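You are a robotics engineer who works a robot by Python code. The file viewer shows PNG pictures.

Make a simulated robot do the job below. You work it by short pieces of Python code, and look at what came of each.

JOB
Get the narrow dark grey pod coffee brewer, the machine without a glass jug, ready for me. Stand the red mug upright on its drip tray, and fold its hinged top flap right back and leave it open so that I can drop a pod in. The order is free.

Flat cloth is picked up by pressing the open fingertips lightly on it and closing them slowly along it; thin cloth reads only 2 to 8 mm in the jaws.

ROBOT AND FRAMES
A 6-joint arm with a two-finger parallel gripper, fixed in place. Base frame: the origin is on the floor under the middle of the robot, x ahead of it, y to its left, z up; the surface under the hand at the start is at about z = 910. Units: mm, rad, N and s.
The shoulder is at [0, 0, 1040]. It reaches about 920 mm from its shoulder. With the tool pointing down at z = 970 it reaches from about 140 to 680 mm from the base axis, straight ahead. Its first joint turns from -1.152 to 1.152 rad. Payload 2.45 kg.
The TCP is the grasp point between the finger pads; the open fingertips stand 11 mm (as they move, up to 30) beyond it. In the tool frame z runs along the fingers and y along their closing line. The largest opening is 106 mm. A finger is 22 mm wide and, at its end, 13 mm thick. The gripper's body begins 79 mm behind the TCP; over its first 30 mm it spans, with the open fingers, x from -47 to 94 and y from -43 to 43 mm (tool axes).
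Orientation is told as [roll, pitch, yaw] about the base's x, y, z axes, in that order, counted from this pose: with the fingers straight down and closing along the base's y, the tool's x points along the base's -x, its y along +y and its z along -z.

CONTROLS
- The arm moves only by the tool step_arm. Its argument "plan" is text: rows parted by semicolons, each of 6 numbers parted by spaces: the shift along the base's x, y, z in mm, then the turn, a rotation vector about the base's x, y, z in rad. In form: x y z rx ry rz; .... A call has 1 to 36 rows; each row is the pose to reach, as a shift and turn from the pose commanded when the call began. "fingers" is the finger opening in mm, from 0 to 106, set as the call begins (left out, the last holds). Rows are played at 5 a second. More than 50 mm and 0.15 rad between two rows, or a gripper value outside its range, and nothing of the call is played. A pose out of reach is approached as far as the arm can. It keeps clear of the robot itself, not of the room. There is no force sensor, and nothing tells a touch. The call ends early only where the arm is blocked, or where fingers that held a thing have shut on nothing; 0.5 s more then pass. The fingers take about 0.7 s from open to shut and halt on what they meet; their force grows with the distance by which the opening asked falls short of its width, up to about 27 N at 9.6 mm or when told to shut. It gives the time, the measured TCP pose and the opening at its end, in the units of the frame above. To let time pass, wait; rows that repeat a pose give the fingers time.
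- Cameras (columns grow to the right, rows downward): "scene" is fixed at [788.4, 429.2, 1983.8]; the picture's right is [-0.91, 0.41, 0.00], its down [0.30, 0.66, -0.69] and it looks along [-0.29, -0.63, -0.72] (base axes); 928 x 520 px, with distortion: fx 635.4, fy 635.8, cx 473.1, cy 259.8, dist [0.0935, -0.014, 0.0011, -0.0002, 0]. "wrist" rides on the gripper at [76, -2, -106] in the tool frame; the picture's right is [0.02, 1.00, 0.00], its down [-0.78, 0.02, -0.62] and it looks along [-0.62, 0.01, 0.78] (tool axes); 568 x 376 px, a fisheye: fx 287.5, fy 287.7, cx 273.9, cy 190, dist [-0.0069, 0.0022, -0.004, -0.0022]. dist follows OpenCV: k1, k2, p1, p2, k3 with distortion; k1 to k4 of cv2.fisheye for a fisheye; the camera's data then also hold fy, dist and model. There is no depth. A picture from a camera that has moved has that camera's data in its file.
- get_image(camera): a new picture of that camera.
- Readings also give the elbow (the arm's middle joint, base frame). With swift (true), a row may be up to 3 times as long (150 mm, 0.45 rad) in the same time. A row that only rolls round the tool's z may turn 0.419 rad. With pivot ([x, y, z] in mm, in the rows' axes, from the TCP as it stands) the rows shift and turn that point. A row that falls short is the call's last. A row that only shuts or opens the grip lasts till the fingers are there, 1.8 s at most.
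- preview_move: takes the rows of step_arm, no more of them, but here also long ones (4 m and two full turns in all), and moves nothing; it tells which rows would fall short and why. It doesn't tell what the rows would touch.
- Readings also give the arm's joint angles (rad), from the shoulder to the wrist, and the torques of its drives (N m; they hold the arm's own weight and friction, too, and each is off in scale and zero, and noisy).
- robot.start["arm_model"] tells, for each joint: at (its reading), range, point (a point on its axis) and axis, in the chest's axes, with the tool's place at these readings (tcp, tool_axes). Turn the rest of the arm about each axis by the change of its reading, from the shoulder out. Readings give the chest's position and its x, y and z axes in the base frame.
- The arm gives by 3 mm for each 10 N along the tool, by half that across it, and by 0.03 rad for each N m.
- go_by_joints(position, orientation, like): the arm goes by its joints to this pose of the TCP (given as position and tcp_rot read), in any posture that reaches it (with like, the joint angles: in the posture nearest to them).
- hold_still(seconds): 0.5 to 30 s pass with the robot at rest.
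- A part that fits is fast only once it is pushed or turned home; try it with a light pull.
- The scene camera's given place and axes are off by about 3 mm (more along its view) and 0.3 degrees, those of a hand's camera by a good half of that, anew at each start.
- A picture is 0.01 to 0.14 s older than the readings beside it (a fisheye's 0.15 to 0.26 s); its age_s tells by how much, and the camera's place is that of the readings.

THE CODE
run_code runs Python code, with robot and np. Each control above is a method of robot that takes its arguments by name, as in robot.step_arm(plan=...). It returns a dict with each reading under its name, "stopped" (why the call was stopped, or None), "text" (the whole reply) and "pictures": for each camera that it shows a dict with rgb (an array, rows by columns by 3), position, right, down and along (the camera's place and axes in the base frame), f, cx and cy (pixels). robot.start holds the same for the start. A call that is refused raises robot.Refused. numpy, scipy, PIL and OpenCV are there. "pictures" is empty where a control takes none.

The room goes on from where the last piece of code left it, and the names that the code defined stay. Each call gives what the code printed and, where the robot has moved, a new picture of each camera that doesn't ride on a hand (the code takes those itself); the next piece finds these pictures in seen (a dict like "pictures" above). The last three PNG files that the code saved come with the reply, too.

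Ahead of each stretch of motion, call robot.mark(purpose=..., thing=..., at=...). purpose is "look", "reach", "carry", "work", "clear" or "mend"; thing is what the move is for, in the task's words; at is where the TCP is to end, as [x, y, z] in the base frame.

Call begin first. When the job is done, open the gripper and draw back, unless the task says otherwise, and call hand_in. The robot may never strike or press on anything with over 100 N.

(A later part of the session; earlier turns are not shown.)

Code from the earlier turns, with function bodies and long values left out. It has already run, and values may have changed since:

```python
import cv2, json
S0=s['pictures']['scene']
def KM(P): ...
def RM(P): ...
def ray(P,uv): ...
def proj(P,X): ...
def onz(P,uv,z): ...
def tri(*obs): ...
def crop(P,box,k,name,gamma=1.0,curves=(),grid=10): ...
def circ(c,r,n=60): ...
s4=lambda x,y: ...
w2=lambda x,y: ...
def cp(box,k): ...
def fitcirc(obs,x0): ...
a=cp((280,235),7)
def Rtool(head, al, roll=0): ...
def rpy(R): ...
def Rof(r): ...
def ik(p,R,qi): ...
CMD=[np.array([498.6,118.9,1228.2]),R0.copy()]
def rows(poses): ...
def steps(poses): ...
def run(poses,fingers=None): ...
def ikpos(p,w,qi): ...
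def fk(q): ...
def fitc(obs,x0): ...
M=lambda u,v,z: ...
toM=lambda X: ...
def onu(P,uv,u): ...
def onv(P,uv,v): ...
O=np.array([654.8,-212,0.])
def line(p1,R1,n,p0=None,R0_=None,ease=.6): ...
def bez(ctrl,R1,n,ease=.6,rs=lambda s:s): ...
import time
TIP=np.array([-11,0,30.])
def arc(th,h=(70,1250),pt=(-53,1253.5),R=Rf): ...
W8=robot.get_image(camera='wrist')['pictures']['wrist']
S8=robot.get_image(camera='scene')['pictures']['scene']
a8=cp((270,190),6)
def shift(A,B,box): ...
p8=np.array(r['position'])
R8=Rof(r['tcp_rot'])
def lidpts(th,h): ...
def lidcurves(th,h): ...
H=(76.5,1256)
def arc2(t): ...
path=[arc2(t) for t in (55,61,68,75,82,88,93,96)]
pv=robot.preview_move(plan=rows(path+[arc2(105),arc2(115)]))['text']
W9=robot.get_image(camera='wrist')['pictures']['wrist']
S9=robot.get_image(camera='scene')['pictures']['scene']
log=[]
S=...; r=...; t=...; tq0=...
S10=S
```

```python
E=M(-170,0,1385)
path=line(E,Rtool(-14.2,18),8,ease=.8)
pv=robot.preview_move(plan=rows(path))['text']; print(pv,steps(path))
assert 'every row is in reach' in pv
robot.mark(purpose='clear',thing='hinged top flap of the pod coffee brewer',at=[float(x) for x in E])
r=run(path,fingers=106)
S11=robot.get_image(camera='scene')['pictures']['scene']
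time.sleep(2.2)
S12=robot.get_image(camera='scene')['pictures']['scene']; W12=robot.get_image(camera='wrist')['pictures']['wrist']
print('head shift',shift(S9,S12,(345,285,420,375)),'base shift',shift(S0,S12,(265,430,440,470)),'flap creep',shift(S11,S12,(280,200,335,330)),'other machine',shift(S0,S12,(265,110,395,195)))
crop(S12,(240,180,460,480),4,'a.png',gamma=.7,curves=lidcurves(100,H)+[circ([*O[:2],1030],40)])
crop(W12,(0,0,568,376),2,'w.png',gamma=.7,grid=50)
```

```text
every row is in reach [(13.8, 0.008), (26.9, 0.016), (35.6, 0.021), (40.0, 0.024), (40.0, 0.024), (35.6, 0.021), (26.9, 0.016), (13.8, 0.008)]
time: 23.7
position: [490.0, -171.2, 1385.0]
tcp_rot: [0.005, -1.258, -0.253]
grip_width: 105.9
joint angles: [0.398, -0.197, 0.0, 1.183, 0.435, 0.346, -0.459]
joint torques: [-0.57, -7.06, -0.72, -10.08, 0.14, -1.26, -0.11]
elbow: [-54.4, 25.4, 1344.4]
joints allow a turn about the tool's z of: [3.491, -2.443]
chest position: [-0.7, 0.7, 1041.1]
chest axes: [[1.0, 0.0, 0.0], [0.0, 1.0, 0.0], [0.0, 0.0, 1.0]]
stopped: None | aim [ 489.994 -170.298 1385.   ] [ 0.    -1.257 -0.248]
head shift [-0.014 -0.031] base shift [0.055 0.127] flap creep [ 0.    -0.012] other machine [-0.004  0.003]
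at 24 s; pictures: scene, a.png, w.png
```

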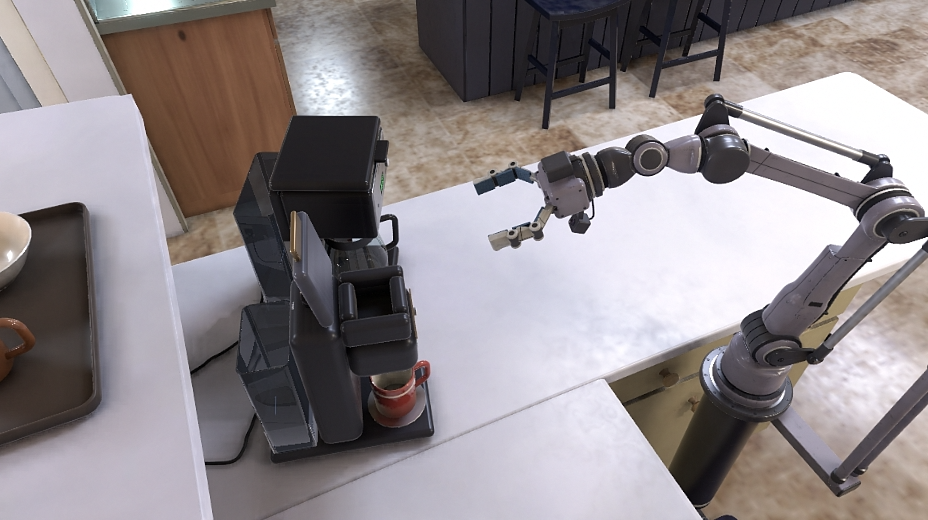

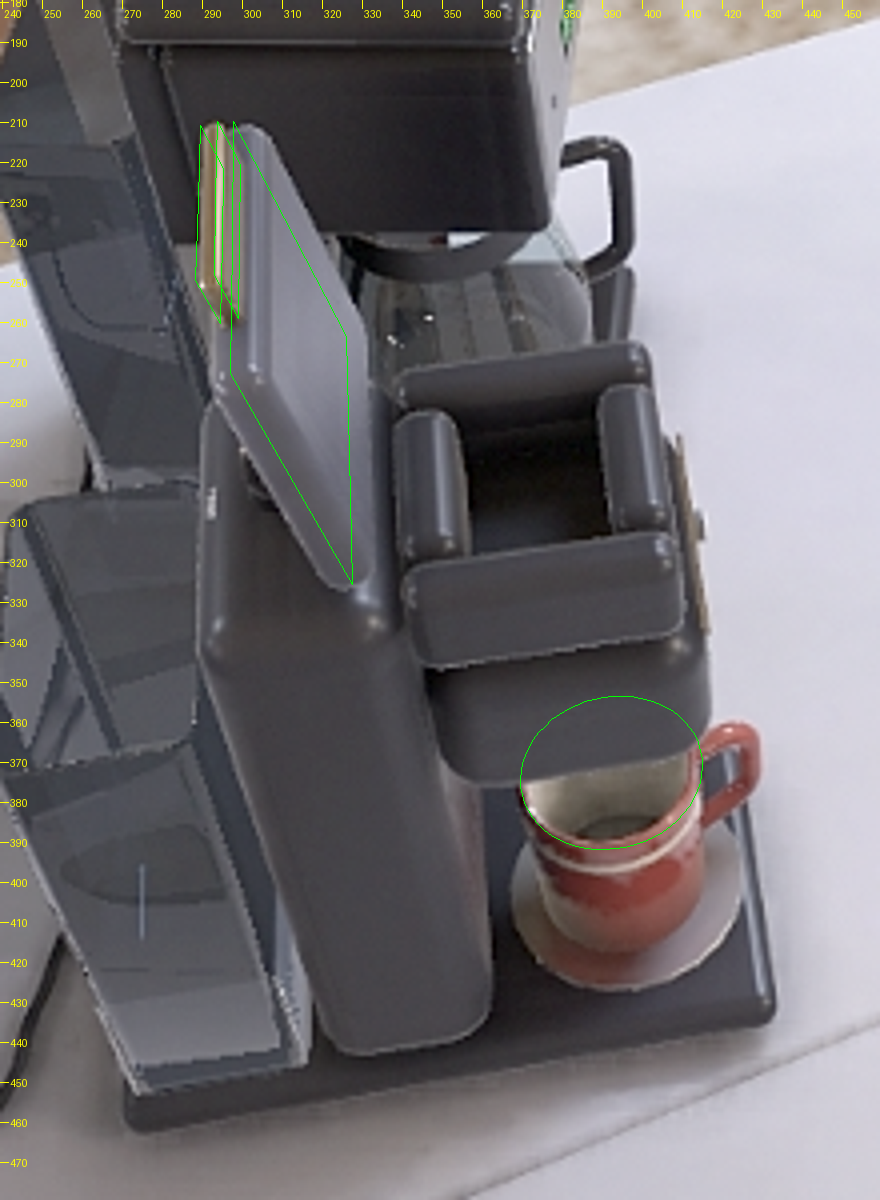

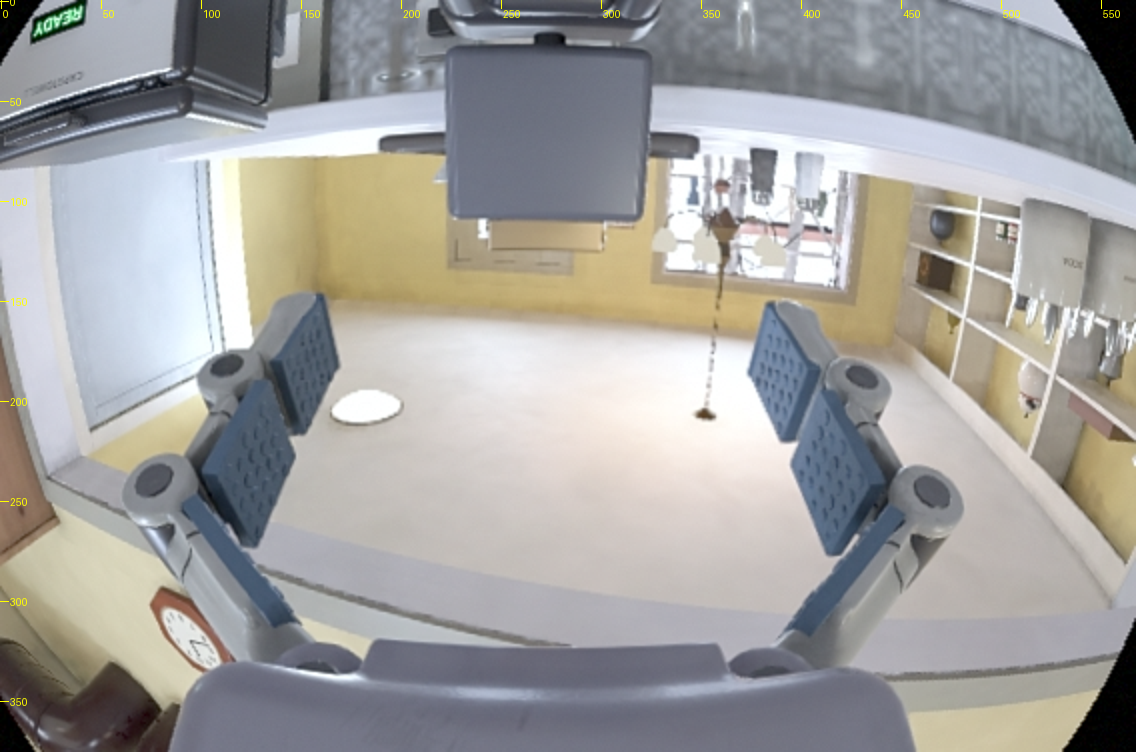

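Request:
hand_in()

```text
Handed in.
```

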